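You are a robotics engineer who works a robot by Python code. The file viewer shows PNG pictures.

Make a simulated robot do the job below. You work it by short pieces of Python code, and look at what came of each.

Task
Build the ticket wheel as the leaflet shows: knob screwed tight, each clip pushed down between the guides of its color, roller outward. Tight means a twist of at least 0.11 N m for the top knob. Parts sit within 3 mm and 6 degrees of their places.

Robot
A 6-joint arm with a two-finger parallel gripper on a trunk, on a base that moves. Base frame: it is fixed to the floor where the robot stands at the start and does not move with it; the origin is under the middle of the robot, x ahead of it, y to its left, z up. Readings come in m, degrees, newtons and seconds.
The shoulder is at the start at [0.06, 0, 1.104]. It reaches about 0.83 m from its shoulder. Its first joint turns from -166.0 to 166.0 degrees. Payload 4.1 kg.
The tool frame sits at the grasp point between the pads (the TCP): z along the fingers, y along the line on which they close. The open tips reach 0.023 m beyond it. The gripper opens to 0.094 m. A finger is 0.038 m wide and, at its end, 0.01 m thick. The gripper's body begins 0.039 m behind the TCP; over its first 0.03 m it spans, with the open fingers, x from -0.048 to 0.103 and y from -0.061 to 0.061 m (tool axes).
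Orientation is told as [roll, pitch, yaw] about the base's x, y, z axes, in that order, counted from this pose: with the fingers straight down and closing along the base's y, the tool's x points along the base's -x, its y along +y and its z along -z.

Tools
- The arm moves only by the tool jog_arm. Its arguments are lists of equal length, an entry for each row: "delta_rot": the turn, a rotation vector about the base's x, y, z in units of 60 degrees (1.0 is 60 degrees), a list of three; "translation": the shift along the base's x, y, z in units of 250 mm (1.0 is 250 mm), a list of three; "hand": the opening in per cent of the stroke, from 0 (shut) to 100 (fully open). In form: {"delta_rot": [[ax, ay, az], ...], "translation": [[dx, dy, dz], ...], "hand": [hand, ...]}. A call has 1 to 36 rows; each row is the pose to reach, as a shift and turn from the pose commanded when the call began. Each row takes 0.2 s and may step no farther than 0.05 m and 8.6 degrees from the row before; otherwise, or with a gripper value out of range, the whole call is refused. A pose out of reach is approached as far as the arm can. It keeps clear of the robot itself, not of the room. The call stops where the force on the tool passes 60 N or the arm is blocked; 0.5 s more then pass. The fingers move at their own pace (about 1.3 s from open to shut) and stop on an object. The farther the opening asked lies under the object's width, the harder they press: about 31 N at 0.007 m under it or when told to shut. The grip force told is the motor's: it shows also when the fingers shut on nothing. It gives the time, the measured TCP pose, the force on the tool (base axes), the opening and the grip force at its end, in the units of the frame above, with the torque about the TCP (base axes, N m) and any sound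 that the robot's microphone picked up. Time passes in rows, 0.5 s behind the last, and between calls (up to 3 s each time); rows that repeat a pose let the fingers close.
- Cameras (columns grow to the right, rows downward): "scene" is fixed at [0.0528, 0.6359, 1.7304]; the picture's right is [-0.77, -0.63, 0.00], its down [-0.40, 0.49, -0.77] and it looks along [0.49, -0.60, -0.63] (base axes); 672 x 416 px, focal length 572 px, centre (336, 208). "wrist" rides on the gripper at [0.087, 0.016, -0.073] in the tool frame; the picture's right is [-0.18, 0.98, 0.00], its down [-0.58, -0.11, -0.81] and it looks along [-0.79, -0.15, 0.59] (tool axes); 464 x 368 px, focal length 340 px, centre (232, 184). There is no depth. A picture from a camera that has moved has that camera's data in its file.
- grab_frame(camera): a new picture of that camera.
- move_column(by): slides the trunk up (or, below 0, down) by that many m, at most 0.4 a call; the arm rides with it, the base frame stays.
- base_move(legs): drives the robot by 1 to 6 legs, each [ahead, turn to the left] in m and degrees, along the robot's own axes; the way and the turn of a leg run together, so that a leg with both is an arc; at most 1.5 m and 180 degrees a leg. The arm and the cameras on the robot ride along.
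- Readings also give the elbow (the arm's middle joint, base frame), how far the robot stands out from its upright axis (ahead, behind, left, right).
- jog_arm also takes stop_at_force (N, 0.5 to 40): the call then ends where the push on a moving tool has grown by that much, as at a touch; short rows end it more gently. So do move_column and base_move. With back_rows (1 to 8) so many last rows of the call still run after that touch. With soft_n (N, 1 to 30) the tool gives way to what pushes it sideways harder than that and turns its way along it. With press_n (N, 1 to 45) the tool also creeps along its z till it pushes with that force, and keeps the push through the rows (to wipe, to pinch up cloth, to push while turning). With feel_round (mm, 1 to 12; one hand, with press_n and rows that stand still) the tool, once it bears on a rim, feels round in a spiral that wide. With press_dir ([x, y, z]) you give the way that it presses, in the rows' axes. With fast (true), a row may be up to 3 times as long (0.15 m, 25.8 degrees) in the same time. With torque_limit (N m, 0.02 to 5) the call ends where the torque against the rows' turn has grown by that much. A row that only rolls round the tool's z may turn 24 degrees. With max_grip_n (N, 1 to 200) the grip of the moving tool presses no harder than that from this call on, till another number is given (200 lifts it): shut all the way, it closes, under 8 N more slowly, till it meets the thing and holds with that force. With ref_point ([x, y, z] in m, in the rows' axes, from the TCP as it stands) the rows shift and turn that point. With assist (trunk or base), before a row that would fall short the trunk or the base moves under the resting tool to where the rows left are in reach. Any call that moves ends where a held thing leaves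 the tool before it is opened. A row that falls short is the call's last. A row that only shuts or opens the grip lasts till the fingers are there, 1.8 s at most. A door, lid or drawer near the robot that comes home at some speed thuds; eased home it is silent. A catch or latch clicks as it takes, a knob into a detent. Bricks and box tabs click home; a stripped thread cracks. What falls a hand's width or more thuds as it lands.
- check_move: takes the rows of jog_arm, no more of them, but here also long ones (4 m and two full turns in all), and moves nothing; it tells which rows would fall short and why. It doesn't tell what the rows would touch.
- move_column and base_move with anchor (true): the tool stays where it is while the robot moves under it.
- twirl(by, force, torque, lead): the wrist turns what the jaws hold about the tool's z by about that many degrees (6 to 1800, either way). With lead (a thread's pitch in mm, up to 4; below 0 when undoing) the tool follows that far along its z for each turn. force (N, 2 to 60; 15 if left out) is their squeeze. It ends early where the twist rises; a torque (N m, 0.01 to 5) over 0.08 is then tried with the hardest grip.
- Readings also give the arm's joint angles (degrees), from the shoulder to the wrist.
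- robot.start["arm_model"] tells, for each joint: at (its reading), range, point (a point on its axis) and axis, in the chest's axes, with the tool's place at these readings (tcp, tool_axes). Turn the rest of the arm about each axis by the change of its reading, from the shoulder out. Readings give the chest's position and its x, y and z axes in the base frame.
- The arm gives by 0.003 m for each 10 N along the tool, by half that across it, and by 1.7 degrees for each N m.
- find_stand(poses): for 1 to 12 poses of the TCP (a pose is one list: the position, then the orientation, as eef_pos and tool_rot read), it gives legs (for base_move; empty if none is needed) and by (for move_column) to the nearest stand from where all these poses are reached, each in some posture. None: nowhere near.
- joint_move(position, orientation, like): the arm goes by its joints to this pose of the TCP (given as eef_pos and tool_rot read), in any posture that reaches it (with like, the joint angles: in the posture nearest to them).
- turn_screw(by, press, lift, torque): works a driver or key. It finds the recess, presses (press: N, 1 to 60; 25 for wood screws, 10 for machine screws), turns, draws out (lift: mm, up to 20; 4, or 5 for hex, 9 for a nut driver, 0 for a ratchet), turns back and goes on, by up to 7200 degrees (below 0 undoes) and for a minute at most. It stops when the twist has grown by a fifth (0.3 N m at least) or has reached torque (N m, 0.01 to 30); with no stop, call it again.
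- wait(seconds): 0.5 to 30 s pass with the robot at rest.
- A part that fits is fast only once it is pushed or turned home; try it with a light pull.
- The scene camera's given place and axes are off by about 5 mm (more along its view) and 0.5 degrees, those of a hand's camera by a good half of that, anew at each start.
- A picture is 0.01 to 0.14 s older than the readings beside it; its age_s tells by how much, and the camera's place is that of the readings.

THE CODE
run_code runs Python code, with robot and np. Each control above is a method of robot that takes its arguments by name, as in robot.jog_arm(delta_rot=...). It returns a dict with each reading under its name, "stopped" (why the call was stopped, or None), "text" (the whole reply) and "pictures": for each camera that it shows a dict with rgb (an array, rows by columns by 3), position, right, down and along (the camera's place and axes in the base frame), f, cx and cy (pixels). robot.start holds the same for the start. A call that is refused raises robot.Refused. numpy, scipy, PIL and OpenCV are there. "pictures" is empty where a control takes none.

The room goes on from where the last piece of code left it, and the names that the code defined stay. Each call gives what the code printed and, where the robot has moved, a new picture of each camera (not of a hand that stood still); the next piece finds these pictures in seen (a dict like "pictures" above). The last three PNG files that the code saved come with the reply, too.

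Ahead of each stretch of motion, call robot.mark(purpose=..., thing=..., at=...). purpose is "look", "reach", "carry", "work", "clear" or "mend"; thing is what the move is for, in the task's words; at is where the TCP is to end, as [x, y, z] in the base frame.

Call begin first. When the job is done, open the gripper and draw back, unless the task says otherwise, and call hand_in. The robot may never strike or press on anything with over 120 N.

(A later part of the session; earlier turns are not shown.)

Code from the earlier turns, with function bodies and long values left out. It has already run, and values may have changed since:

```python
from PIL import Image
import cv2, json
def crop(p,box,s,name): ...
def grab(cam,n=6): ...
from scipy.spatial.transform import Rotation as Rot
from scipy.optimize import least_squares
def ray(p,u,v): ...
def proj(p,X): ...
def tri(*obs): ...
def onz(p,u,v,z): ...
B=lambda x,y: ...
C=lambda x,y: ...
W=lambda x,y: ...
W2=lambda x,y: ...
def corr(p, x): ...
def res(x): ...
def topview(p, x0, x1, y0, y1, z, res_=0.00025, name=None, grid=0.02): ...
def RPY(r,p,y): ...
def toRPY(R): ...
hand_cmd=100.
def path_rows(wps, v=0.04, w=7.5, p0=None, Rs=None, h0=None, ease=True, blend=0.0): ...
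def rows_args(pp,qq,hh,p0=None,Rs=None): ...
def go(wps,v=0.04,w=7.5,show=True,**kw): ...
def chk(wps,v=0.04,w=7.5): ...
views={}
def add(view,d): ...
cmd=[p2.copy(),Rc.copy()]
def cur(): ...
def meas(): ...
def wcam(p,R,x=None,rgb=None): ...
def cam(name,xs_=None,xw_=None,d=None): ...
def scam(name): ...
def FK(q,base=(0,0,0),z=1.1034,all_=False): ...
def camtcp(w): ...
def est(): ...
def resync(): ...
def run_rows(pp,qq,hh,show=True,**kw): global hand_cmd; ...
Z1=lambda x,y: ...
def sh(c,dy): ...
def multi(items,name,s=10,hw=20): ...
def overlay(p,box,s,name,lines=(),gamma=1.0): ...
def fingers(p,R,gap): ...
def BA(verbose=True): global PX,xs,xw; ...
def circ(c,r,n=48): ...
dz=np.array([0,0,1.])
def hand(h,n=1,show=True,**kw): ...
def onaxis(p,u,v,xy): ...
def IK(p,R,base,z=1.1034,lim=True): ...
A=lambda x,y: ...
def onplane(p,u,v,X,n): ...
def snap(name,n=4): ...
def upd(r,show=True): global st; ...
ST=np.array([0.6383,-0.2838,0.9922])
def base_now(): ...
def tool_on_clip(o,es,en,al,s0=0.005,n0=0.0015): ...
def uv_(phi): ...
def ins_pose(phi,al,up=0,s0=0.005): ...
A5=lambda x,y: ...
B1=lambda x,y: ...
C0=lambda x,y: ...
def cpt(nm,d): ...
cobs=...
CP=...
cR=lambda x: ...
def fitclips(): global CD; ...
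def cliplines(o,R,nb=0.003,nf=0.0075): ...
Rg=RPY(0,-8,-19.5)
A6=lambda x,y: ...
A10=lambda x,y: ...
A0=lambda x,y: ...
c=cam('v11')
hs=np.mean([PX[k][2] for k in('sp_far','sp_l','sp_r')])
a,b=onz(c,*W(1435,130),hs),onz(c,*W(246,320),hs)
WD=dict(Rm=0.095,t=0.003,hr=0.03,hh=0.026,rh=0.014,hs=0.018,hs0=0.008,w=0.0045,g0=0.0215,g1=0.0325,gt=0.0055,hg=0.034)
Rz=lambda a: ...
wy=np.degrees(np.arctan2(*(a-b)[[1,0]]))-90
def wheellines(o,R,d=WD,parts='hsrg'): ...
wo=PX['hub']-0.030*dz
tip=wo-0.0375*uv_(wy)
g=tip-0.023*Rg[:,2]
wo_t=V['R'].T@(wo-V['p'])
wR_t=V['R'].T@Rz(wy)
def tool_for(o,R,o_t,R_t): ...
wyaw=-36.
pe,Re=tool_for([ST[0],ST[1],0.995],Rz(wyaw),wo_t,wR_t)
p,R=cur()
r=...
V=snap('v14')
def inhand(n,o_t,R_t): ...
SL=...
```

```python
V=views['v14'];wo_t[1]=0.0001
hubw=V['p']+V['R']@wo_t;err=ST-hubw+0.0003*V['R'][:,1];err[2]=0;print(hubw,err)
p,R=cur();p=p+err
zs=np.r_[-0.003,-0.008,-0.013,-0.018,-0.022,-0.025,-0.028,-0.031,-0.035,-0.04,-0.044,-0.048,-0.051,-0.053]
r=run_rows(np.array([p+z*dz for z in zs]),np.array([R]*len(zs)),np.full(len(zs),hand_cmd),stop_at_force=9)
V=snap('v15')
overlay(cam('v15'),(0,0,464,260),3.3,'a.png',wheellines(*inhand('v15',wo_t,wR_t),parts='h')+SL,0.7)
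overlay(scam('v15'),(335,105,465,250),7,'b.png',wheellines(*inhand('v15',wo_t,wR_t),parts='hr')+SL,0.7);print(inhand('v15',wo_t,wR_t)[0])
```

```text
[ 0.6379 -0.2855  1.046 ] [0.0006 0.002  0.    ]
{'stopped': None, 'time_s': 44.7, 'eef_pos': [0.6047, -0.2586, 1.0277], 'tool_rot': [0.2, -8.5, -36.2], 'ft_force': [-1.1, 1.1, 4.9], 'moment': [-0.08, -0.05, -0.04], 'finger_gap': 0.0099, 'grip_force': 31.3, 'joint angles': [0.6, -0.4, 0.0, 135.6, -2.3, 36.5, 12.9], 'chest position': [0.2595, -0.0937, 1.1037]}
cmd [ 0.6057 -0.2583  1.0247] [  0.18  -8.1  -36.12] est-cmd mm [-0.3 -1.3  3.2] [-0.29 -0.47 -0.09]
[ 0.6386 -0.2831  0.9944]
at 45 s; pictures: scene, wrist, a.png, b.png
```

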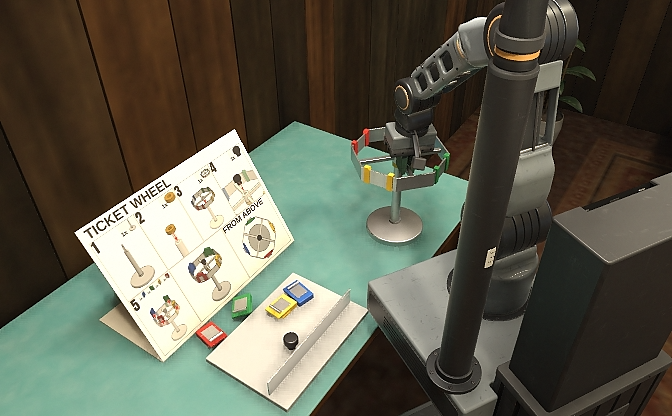

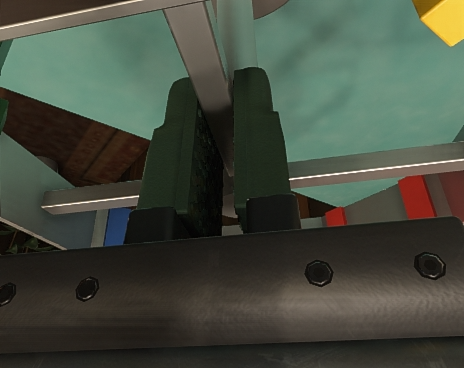

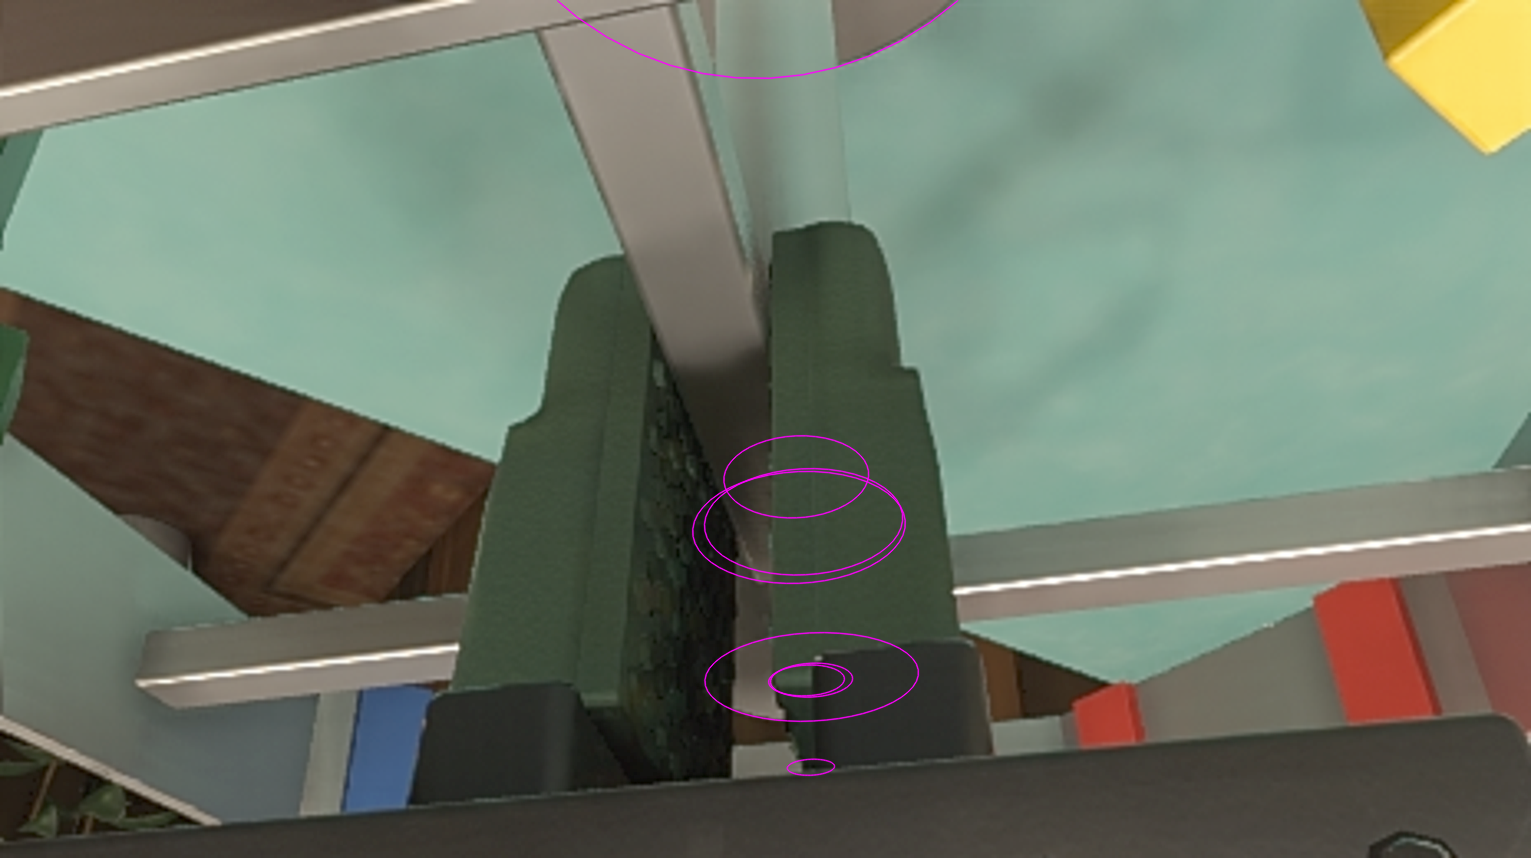

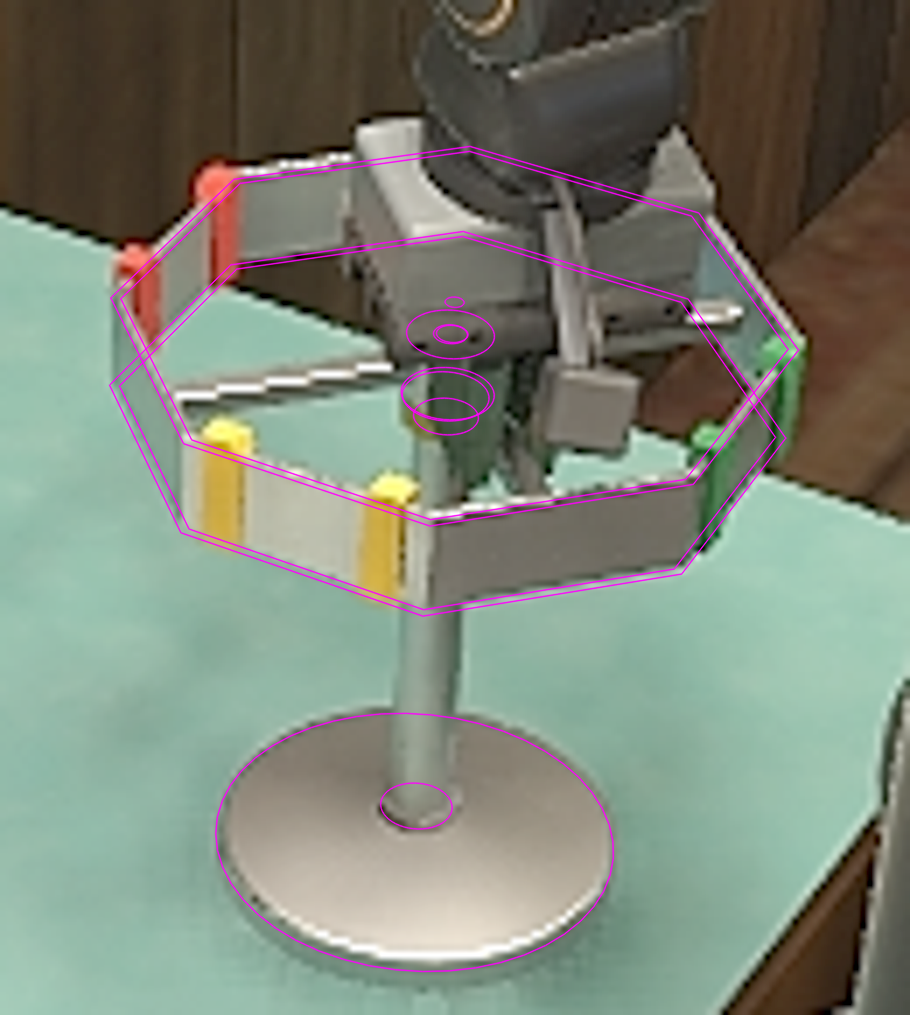

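```python
p,R=cur()
robot.mark(purpose='clear',thing='wheel',at=(p+[0,0,0.075]).round(3).tolist())
hand(30)
r=go([(p+[0,0,0.075],None,50)],v=0.03)
V=snap('v16')
WO=np.array([ST[0],ST[1],0.995])
overlay(cam('v16'),(0,0,464,260),3.3,'a.png',wheellines(WO,Rz(-36.1))+SL,0.7)
robot.mark(purpose='reach',thing='knob',at=[0.582,0.1465,0.845])
wps=[([0.59,-0.08,1.09],RPY(0,-4,-14),75),([0.575,0.1465,0.945],RPY(0,0,5.5),100)]
chk(wps)
r=go(wps)
V=snap('v17');overlay(cam('v17'),(0,0,464,260),3.3,'b.png',[],0.8);crop(V['s'],(335,105,465,250),7,'c.png')
```

```text
{'stopped': None, 'time_s': 45.9, 'eef_pos': [0.6048, -0.2585, 1.0278], 'tool_rot': [0.1, -8.3, -36.2], 'ft_force': [-0.1, 0.1, -0.7], 'mean force': [0.0, -0.09, -0.51], 'moment': [0.0, 0.03, 0.0], 'finger_gap': 0.0288, 'grip_force': 0.0, 'joint angles': [0.6, -0.5, 0.0, 135.6, -2.3, 36.7, 12.9], 'chest position': [0.2599, -0.0938, 1.1036]}
cmd [ 0.6057 -0.2583  1.0247] [  0.18  -8.1  -36.12] est-cmd mm [-0.2 -0.6  3.1] [-0.23 -0.29 -0.12]
{'stopped': None, 'time_s': 47.0, 'eef_pos': [0.6044, -0.2593, 1.0997], 'tool_rot': [0.4, -7.8, -36.1], 'ft_force': [0.3, -0.4, 0.0], 'moment': [0.0, 0.0, -0.02], 'finger_gap': 0.0466, 'grip_force': 0.1, 'joint angles': [0.7, -8.5, 0.0, 129.4, -1.5, 51.3, 11.9], 'chest position': [0.26, -0.0939, 1.1035]}
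cmd [ 0.6057 -0.2583  1.0997] [  0.18  -8.1  -36.12] est-cmd mm [-1.1 -0.3  0.3] [ 0.25 -0.01  0.03]
12 every row is in reach
{'stopped': None, 'time_s': 49.8, 'eef_pos': [0.5733, 0.1454, 0.9456], 'tool_rot': [-0.2, 0.1, 5.5], 'ft_force': [0.4, -0.5, -0.6], 'moment': [-0.03, 0.04, -0.03], 'finger_gap': 0.0926, 'grip_force': 0.1, 'joint angles': [-69.9, 21.9, 0.0, 123.6, -0.3, 34.7, 40.3], 'chest position': [0.2598, -0.0939, 1.1036]}
cmd [0.575  0.1465 0.945 ] [0.  0.  5.5] est-cmd mm [-1.  -1.7  0.7] [-0.24  0.04  0.  ]
at 50 s; pictures: scene, wrist, a.png, b.png, c.png
```

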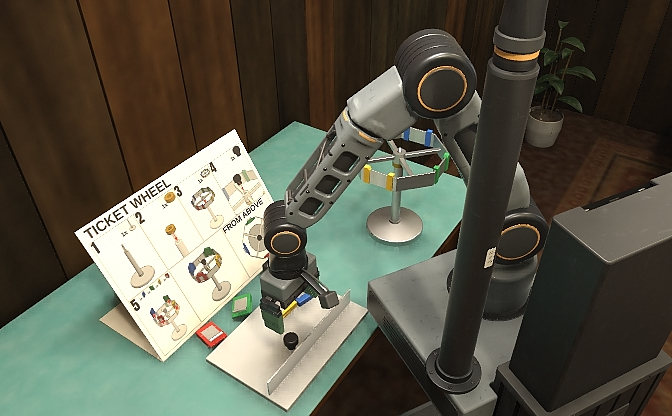

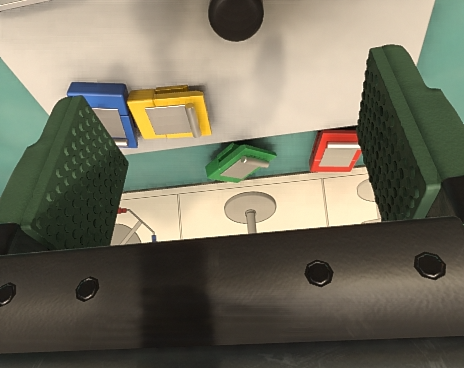

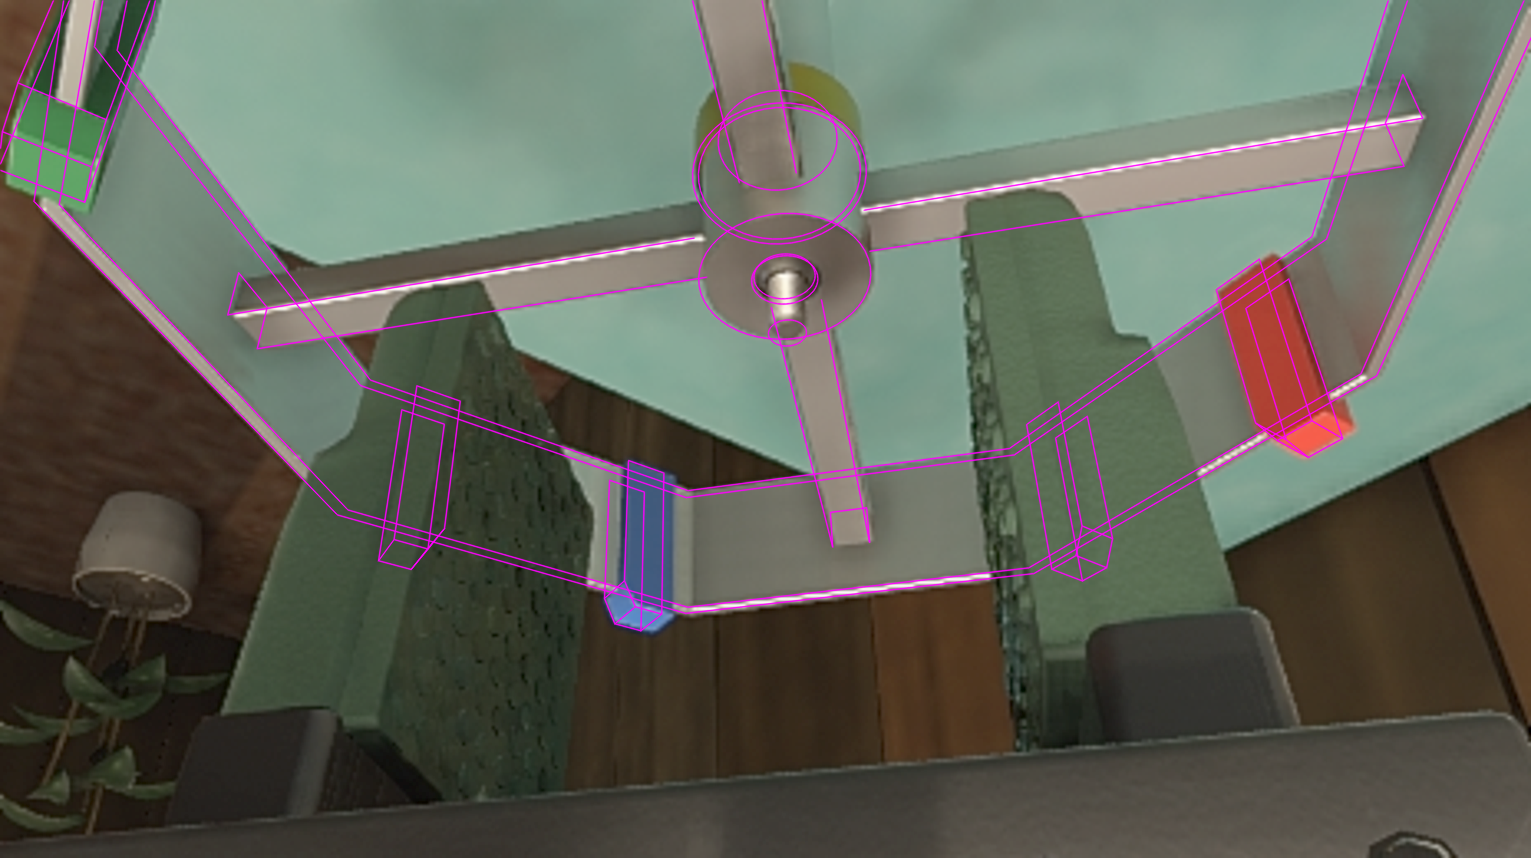

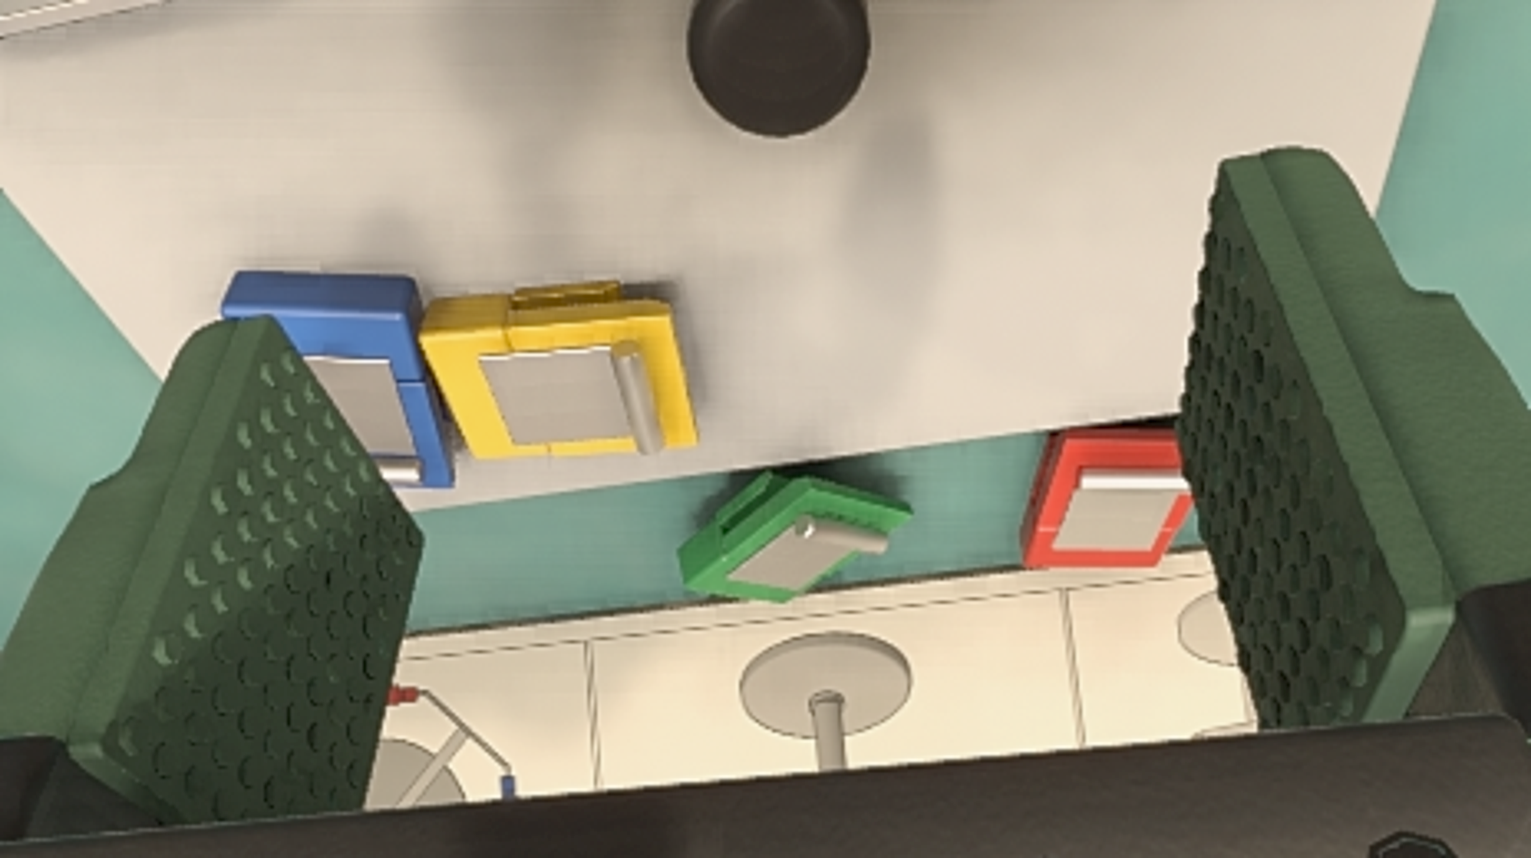

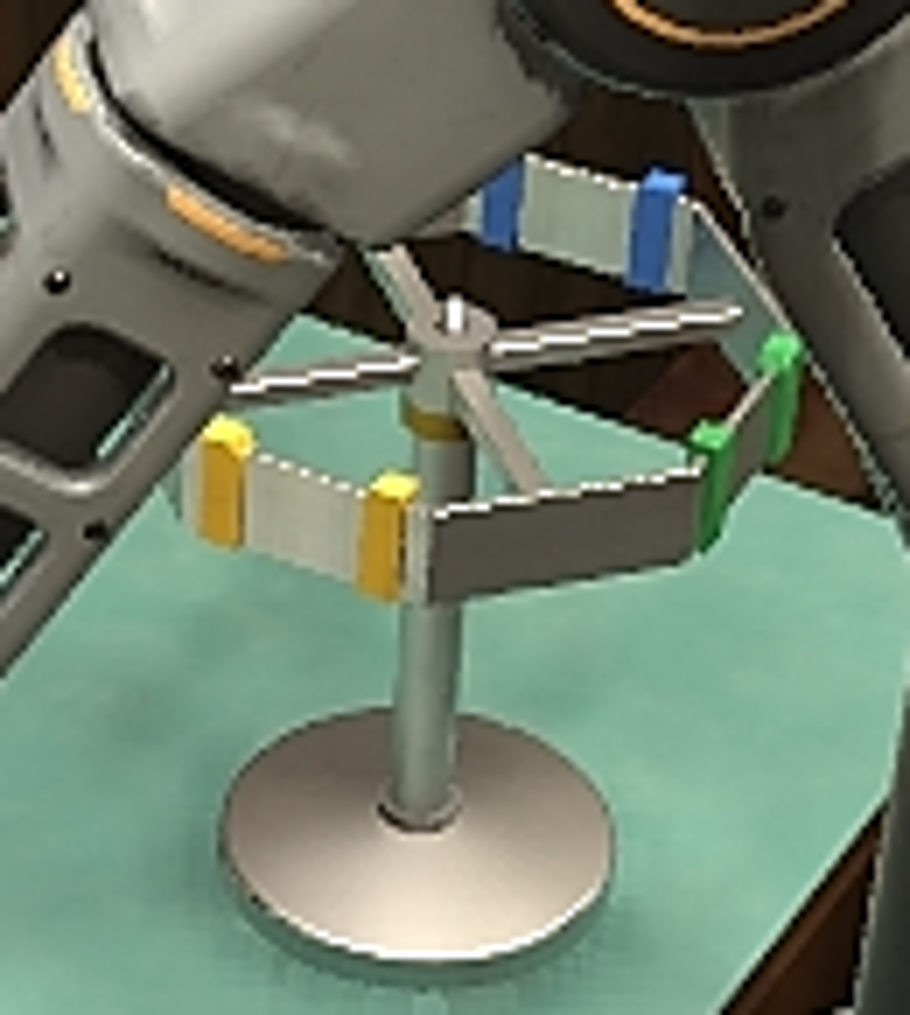

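```python
add('v17',{'yp1':W(478,358),'yp2':W(513,446),'yc':W(474,459),'bp2':W(390,360),'bc3':W(453,488),'blueclip2':W(221,308)})
add('v16',{'pintop':W(787,327)});add('v10',{'pintop':(140+441/5,40+864/5)});add('s',{'pintop':(335+455/7,105+301/7)})
BA(False);print({k:PX[k] for k in ('pintop','shoulder','traycorner','leafcorner','knobtop','railtop','railbot','tray2','washer')})
cobs['yellow']+=[('v17','P+',W(478,358)),('v17','P-',W(513,446)),('v17','T-',W(474,459)),('v17','F-',W(697,446)),('v17','F+',W(672,316)),('v17','K+',W(619,281))]
cobs['green']+=[('v17','T+',W(685,590)),('v17','T-',W(788,603)),('v17','B+',W(677,551)),('v17','F-',W(914,513)),('v17','P+',W(726,580)),('v17','P-',W(796,591)),('v17','K+',W(767,471))]
cobs['red']+=[('v17','T+',W(1026,568)),('v17','T-',W(1156,567)),('v17','P+',W(1051,551)),('v17','P-',W(1149,549)),('v17','B+',W(1021,531))]
fitclips()
KN=np.array([0.5816,0.1465,0.811])
def knoblines(o,R=np.eye(3)): return [circ([0,0,z],r_)@R.T+o for z,r_ in((0,0.008),(0.012,0.014),(0.026,0.014),(0.028,0.012))]
ims=[]
for c in (cam('v17'),cam('v2'),cam('v1'),cam('v3'),cam('v0'),cam('s')):
    u,v_=proj(c,KN+0.015*dz).astype(int);hw=int(c['f']*0.028/((KN-c['position'])@c['along']))
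    ims.append(cv2.resize(overlay(c,(u-hw,v_-hw,u+hw,v_+hw),round(250/hw),None,knoblines(KN),0.5),(500,500)))
Image.fromarray(np.vstack([np.hstack(ims[:3]),np.hstack(ims[3:])])).save('a.png')
LL=sum([cliplines(q[:3],cR(q)) for q in CP.values()],[])
overlay(cam('v17'),(190,115,380,205),8,'b.png',LL);crop(views['v17']['s'],(245,195,350,355),7,'c.png')
```

```text
[-0.0012 -0.007   0.0041  0.0054 -0.009   0.0024  0.0013 -0.002   0.0041 -0.0079 -0.0012  0.0007] 37.38264914651539 
sd [0.0032 0.0037 0.0029 0.0028 0.0025 0.0023 0.0003 0.0003 0.0004 0.0021 0.0017 0.0016]
[array([ 0.1, -0.7]), array([-0.1,  0.1]), array([-0.1,  0.6]), array([ 0.1, -0.5]), array([-0.5, -0.3]), array([0.5, 1.8])]
v0 [ 0.0003 -0.0002 -0.     -0.0003 -0.0014 -0.0008]
v1 [ 0.0002  0.0001 -0.0001  0.0006 -0.0003 -0.0001]
v2 [-0.0004  0.0003 -0.     -0.0001  0.0004 -0.0002]
v3 [-0.0002  0.0004 -0.0003  0.0001  0.0002  0.0002]
v5 [-0.0001  0.0002 -0.0002  0.0011  0.0016 -0.0008]
v6 [-0.0002  0.0003  0.      0.001   0.0006  0.002 ]
v10 [ 0.     -0.0002 -0.0002 -0.0009  0.0003 -0.0001]
v11 [ 0.0002 -0.0001  0.0004 -0.0007 -0.0012  0.0002]
v16 [ 0.0001 -0.0002  0.0003 -0.0002 -0.0002 -0.    ]
v17 [-0.0001 -0.0008  0.0001 -0.0008 -0.0001 -0.0001]
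{'pintop': array([ 0.6365, -0.2821,  1.0377]), 'shoulder': array([ 0.6376, -0.2841,  0.9901]), 'traycorner': array([ 0.7183, -0.0043,  0.8129]), 'leafcorner': array([ 0.796 , -0.0905,  0.8058]), 'knobtop': array([0.5818, 0.1466, 0.839 ]), 'railtop': array([ 0.566 , -0.0156,  0.8518]), 'railbot': array([ 0.5645, -0.0159,  0.8139]), 'tray2': array([ 0.522 , -0.0249,  0.812 ]), 'washer': array([0.5851, 0.0646, 0.8219])}
[0.0197 0.013  0.0558 0.0436 0.0194 0.0119 0.0138 0.0016] 64.4942658305937 186
blue [0.6357 0.0427 0.8121] [ 0.   0.  -7.4]
yellow [0.6643 0.0632 0.8121] [-0.  0. 91.]
green [0.7519 0.1181 0.8063] [ 17.1  -0.6 137.1]
red [0.7557 0.2252 0.8001] [  0.2  -2.5 175.1]
at 50 s; pictures: a.png, b.png, c.png
```

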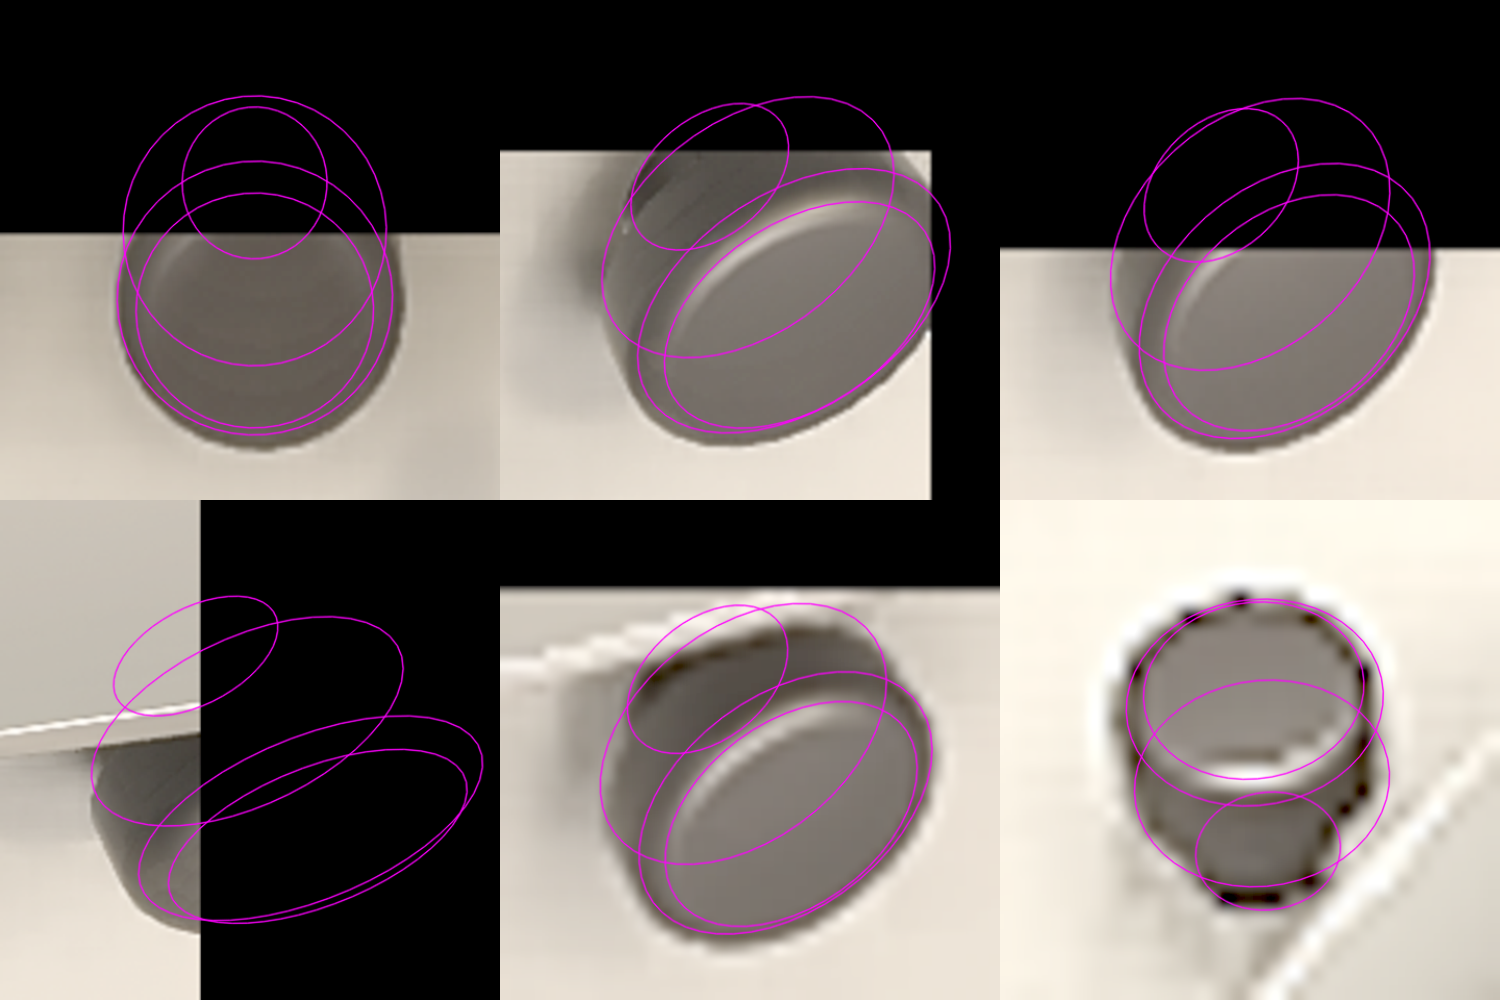

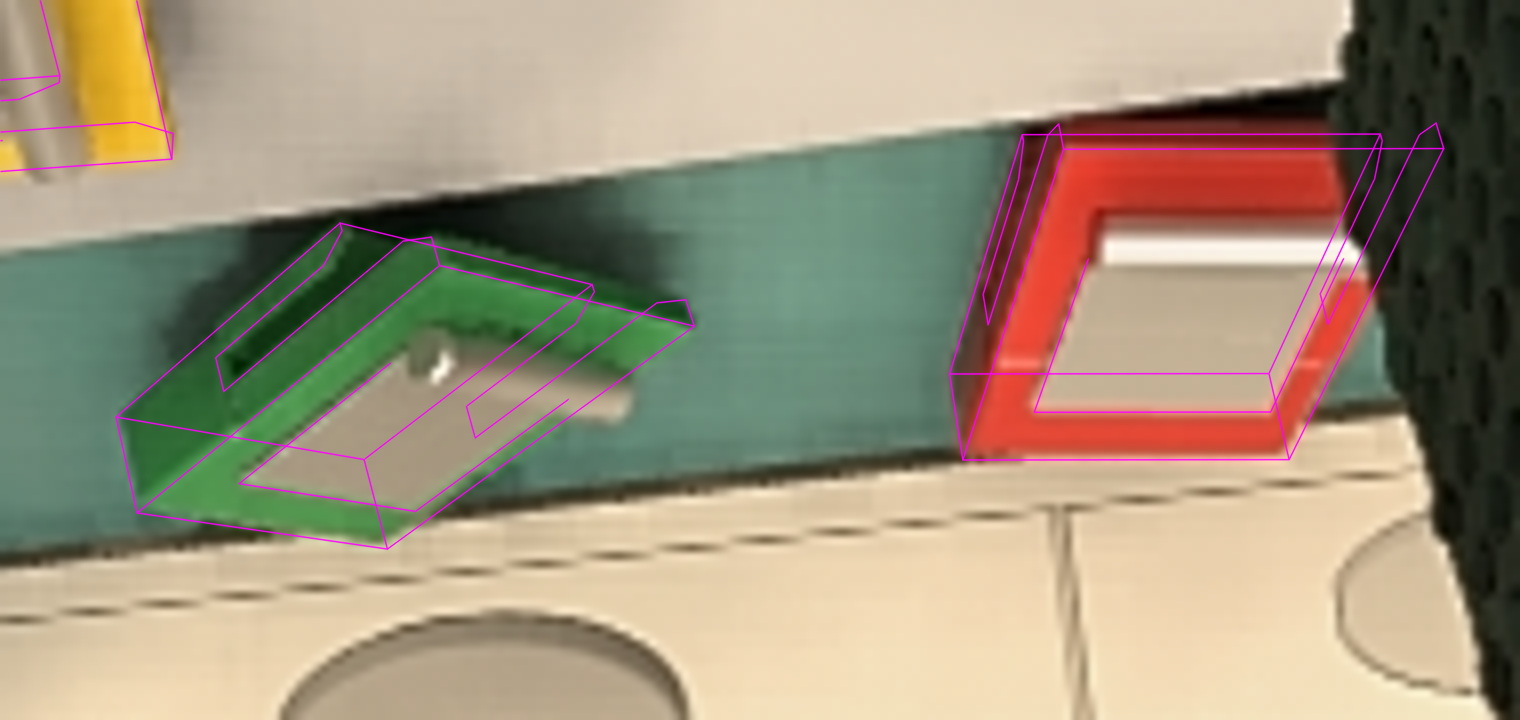

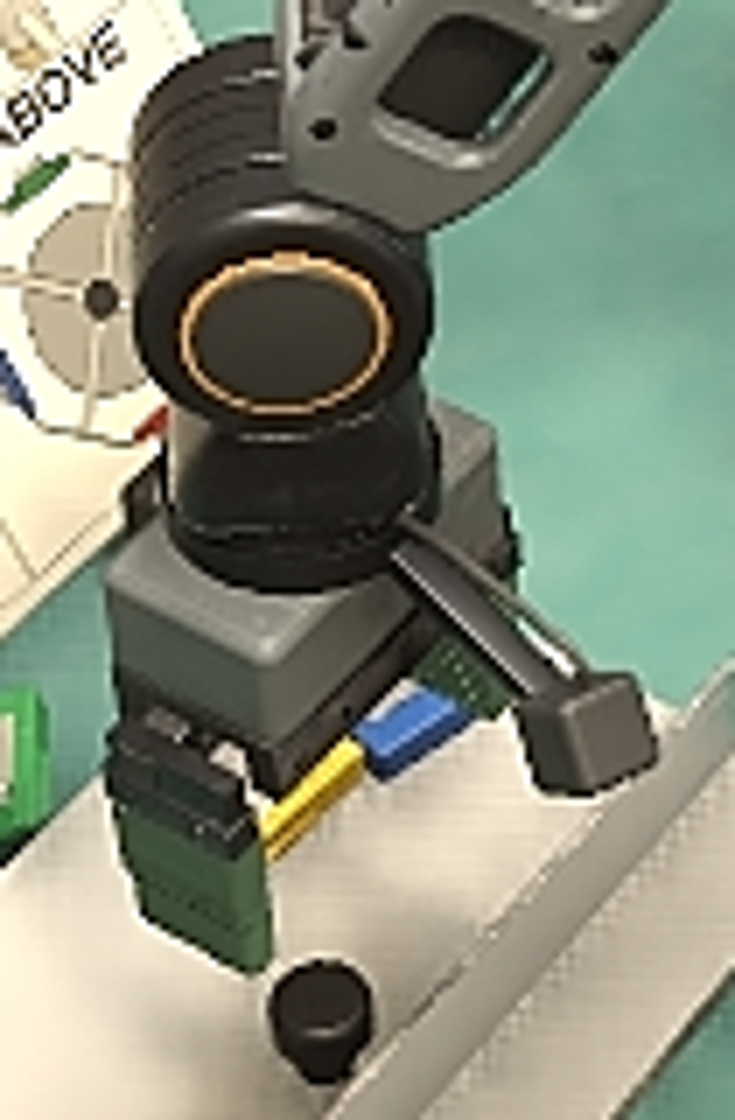

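```python
from scipy.ndimage import map_coordinates
def sample(rgb,uv): 
    uv=np.asarray(uv);return np.stack([map_coordinates(rgb[...,k].astype(float),[uv[...,1]-0.5,uv[...,0]-0.5],order=1,mode='nearest') for k in range(3)],-1)
def knob_sil(c,x,angs):
    # support points of the projected head (cylinder with 2 mm fillet)
    P=np.vstack([circ([x[0],x[1],x[2]-0.002+0.002*np.sin(t)],x[3]-0.002+0.002*np.cos(t),180) for t in np.linspace(0,np.pi/2,7)])
    uv=proj(c,P);N=np.stack([np.cos(angs),np.sin(angs)],1);i=np.argmax(uv@N.T,0);return uv[i],N
def edge_along(rgb,q,n,rng=4):
    t=np.arange(-rng,rng+0.01,0.1);I=sample(rgb,q+t[:,None]*n);g=np.linalg.norm(I[10:]-I[:-10],axis=1);i=np.argmax(g)
    lo=max(i-7,0);w=g[lo:i+8]**3;return (t[5:-5][lo:i+8]*w).sum()/w.sum(),g[i]
def fitknob(cs,x0):
    x=np.array(x0)
    for it in range(3):
        E=[]
        for c,a0,a1_ in cs:
            angs=np.radians(np.linspace(a0,a1_,20));q,N=knob_sil(c,x,angs)
            E.append((c,angs,np.array([qq+n*edge_along(c['rgb'],qq,n)[0] for qq,n in zip(q,N)])))
        def res(x): return np.concatenate([((knob_sil(c,x,a)[0]-e)*knob_sil(c,x,a)[1]).sum(1) for c,a,e in E])
        o=least_squares(res,x,x_scale=0.001,loss='soft_l1',f_scale=0.3,diff_step=1e-5);x=o.x
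    print(x,np.abs(o.fun).mean());return x
kx=fitknob([(cam('v17'),0,180),(cam('v1'),5,160),(cam('v2'),40,155),(cam('v0'),-20,160)],[0.5826,0.147,0.84,0.0145])
cmd[0]+=np.array([-0.0007,-0.0012,0.0005])
r=go([([kx[0],kx[1],0.88],None,65),([kx[0],kx[1],0.843],None,50)],v=0.025)
V=snap('v18');kx=fitknob([(cam('v18'),0,180),(cam('v17'),0,180),(cam('v1'),5,160),(cam('v2'),40,155),(cam('v0'),-20,160)],kx)
print((kx[:3]-V['p'])@V['R'])
def knoblines(o,R=np.eye(3)): return [circ([0,0,z],r_)@R.T+o for z,r_ in((-0.029,0.008),(-0.015,kx[3]),(-0.002,kx[3]),(0,kx[3]-0.002))]
overlay(cam('v18'),(150,80,330,240),7,'a.png',knoblines(kx[:3]),0.6);
```

```text
[0.5829 0.147  0.8381 0.0147] 0.1405791514422818
{'stopped': None, 'time_s': 51.1, 'eef_pos': [0.5826, 0.1471, 0.8429], 'tool_rot': [-0.2, 0.0, 5.5], 'ft_force': [0.2, 0.5, 0.1], 'moment': [0.0, 0.0, 0.0], 'finger_gap': 0.0474, 'grip_force': 0.0, 'joint angles': [-69.3, 39.3, 0.0, 120.1, -0.5, 20.6, 39.8], 'chest position': [0.26, -0.0936, 1.1036]}
cmd [0.5829 0.147  0.843 ] [0.  0.  5.5] est-cmd mm [ 0.2 -0.3  0.8] [-0.17 -0.22 -0.04]
[0.5822 0.1465 0.8396 0.0145] 0.4211338938123849
[ 0.0009 -0.0002  0.0039]
at 51 s; pictures: scene, wrist, a.png
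```

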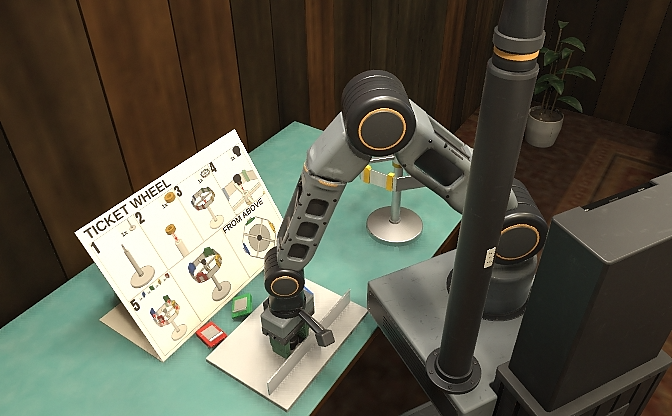

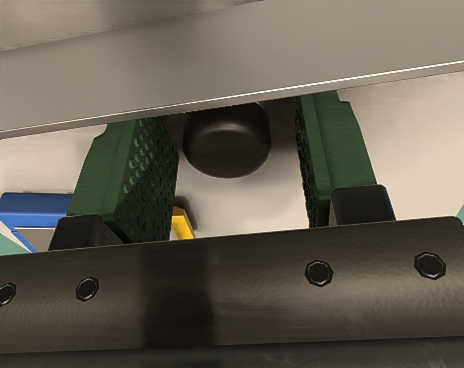

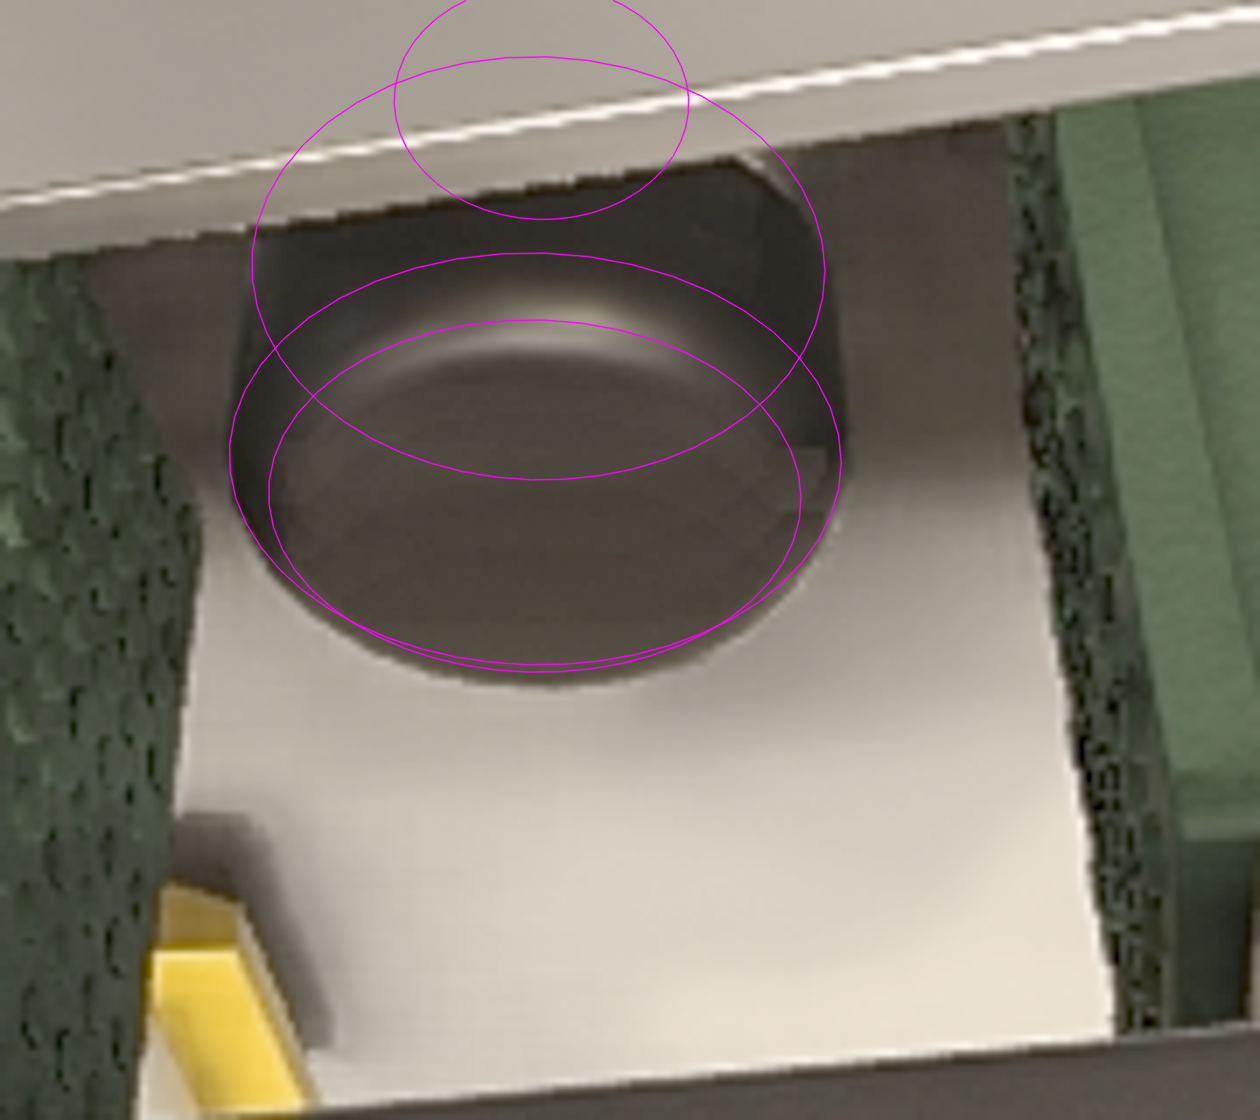

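```python
r=hand(18)
robot.mark(purpose='carry',thing='knob',at=[0.638,-0.2838,1.066])
p,R=cur();Rk=RPY(0,0,-24.4)
r=go([(p+[0,0,0.07],None,None),([0.60,0.0,1.09],RPY(0,0,-7),None),([0.628,-0.255,1.105],RPY(0,0,-23),None),([0.638,-0.2838,1.085],Rk,None)])
V=snap('v19')
kt=(kx[:3]-views['v18']['p'])@views['v18']['R']
overlay(cam('v19'),(150,0,330,190),6,'a.png',knoblines(V['p']+V['R']@kt)+SL[:4],0.6)
overlay(scam('v19'),(370,110,430,180),12,'b.png',knoblines(V['p']+V['R']@kt)+SL[:4],0.7);
```

```text
{'stopped': None, 'time_s': 51.8, 'eef_pos': [0.5825, 0.1472, 0.8429], 'tool_rot': [-0.2, 0.0, 5.5], 'ft_force': [0.2, -0.3, 0.2], 'mean force': [0.04, 0.28, -0.16], 'moment': [0.02, 0.0, 0.01], 'finger_gap': 0.0281, 'grip_force': 31.1, 'joint angles': [-69.3, 39.3, 0.0, 120.1, -0.5, 20.6, 39.8], 'chest position': [0.2599, -0.0937, 1.1036]}
cmd [0.5829 0.147  0.843 ] [0.  0.  5.5] est-cmd mm [ 0.1 -0.2  0.8] [-0.17 -0.22 -0.04]
{'stopped': None, 'time_s': 55.5, 'eef_pos': [0.6375, -0.284, 1.0845], 'tool_rot': [0.0, 0.0, -24.4], 'ft_force': [0.0, 0.0, -0.4], 'moment': [0.0, 0.06, 0.0], 'finger_gap': 0.0281, 'grip_force': 31.0, 'joint angles': [2.7, 4.4, 0.0, 118.2, 0.0, 57.5, -2.7], 'chest position': [0.2596, -0.0938, 1.1036]}
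cmd [ 0.638  -0.2838  1.085 ] [  0.    0.  -24.4] est-cmd mm [ 0.7 -0.2 -1.5] [-0.02 -0.06 -0.03]
at 55 s; pictures: scene, wrist, a.png, b.png
```

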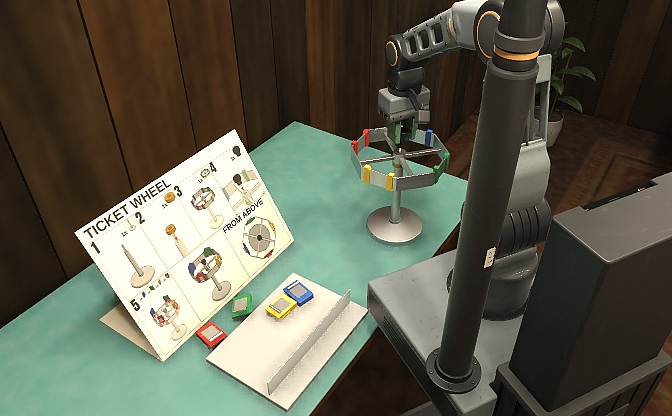

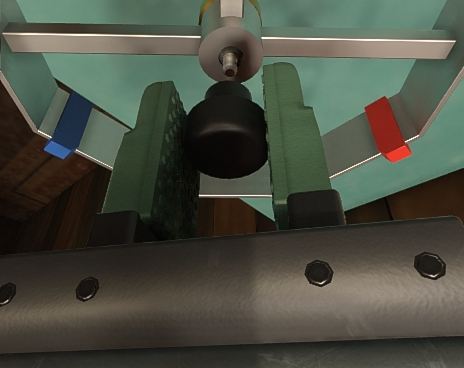

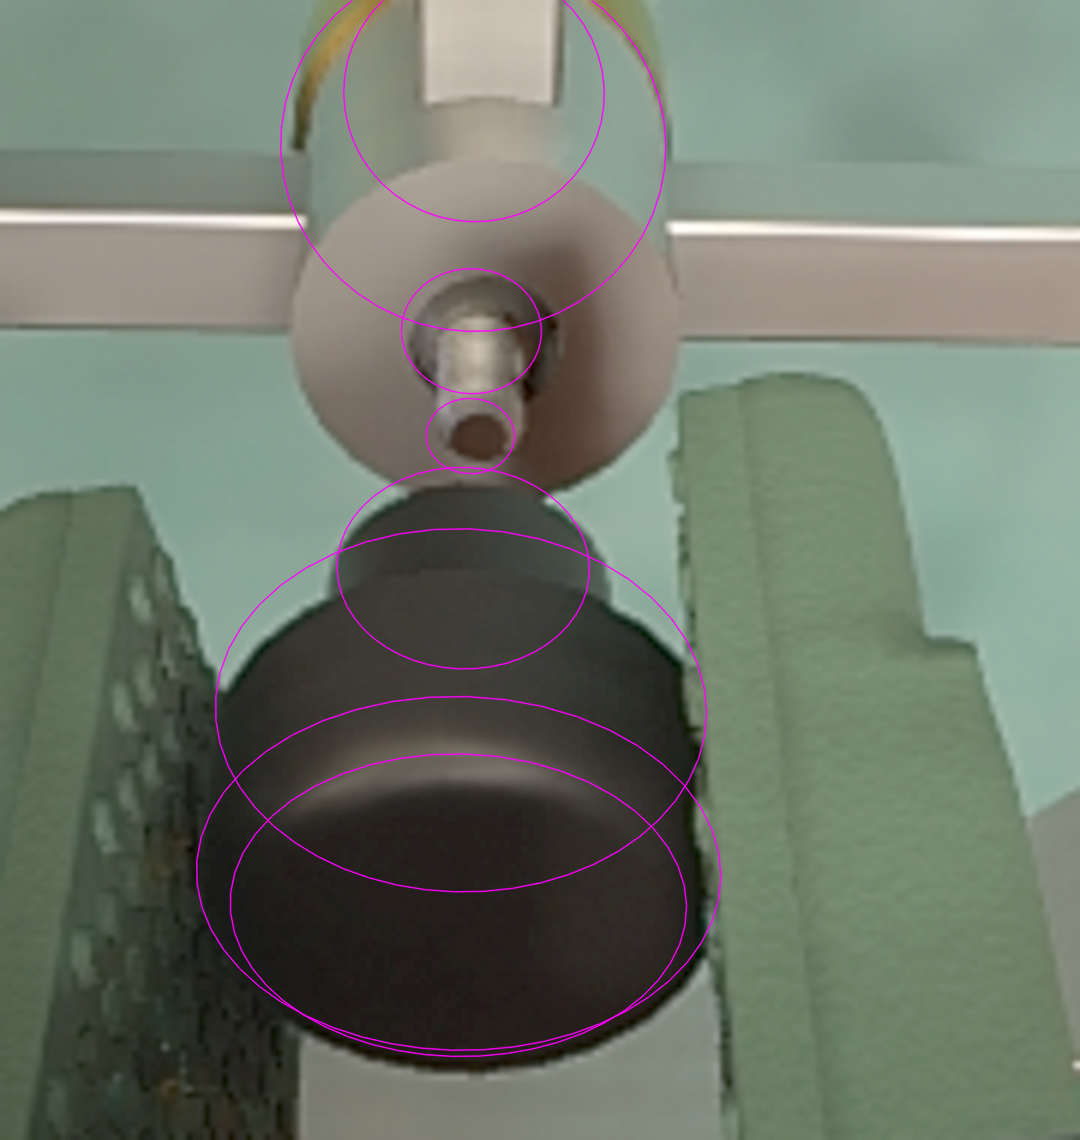

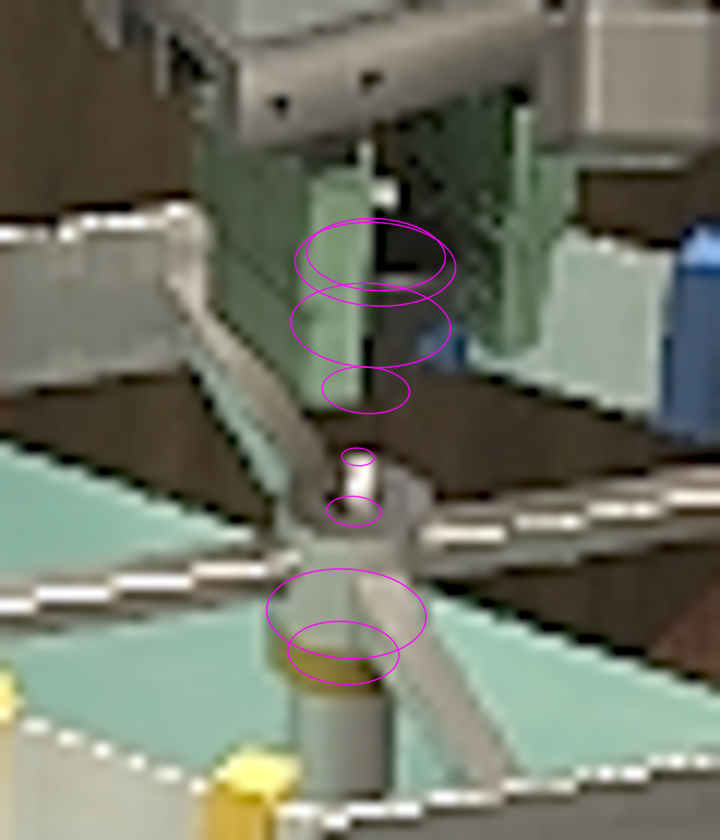

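```python
V=views['v19'];pt=onz(cam('v19'),150+480/6,437/6,1.0363);print(pt,(pt-V['p'])@V['R'])
err=pt-(V['p']+V['R']@np.array([0.0002,0.0001,0.0315]));err[2]=0;print(err)
p,R=cur();p=p+err
zs=np.r_[-0.003,-0.007,-0.011,-0.014,-0.016,-0.018,-0.02,-0.022,-0.024,-0.026,-0.028,-0.030]
r=run_rows(np.array([p+z*dz for z in zs]),np.array([R]*len(zs)),np.full(len(zs),hand_cmd),stop_at_force=5)
V=snap('v20')
overlay(cam('v20'),(0,0,464,260),3.3,'a.png',wheellines(WO,Rz(-36.1))+SL,0.7);print((ST+0.044*dz-V['p'])@V['R'])
```

```text
[ 0.6386 -0.2832  1.0363] [0.0002 0.0007 0.0477]
[0.0003 0.0005 0.    ]
{'stopped': "stopped in row 9: the force on the tool changed by as much as was asked; the commanded pose now lies on the row's line, as far along as the tool got", 'time_s': 57.8, 'eef_pos': [0.6389, -0.2822, 1.0653], 'tool_rot': [0.0, 0.1, -24.4], 'ft_force': [0.2, -0.1, -0.2], 'moment': [-0.04, 0.02, -0.02], 'finger_gap': 0.0281, 'grip_force': 30.6, 'joint angles': [2.5, 6.1, 0.0, 119.7, -0.1, 54.3, -2.5], 'chest position': [0.26, -0.0939, 1.1035]}

resync [ 0.6392 -0.2834  1.066 ] [ -0.0305   0.0135 -24.4282]
cmd [ 0.6392 -0.2834  1.066 ] [ -0.03   0.01 -24.43] est-cmd mm [0. 0. 0.] [0. 0. 0.]
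[ 0.0006 -0.0007  0.0298]
at 58 s; pictures: scene, wrist, a.png
```

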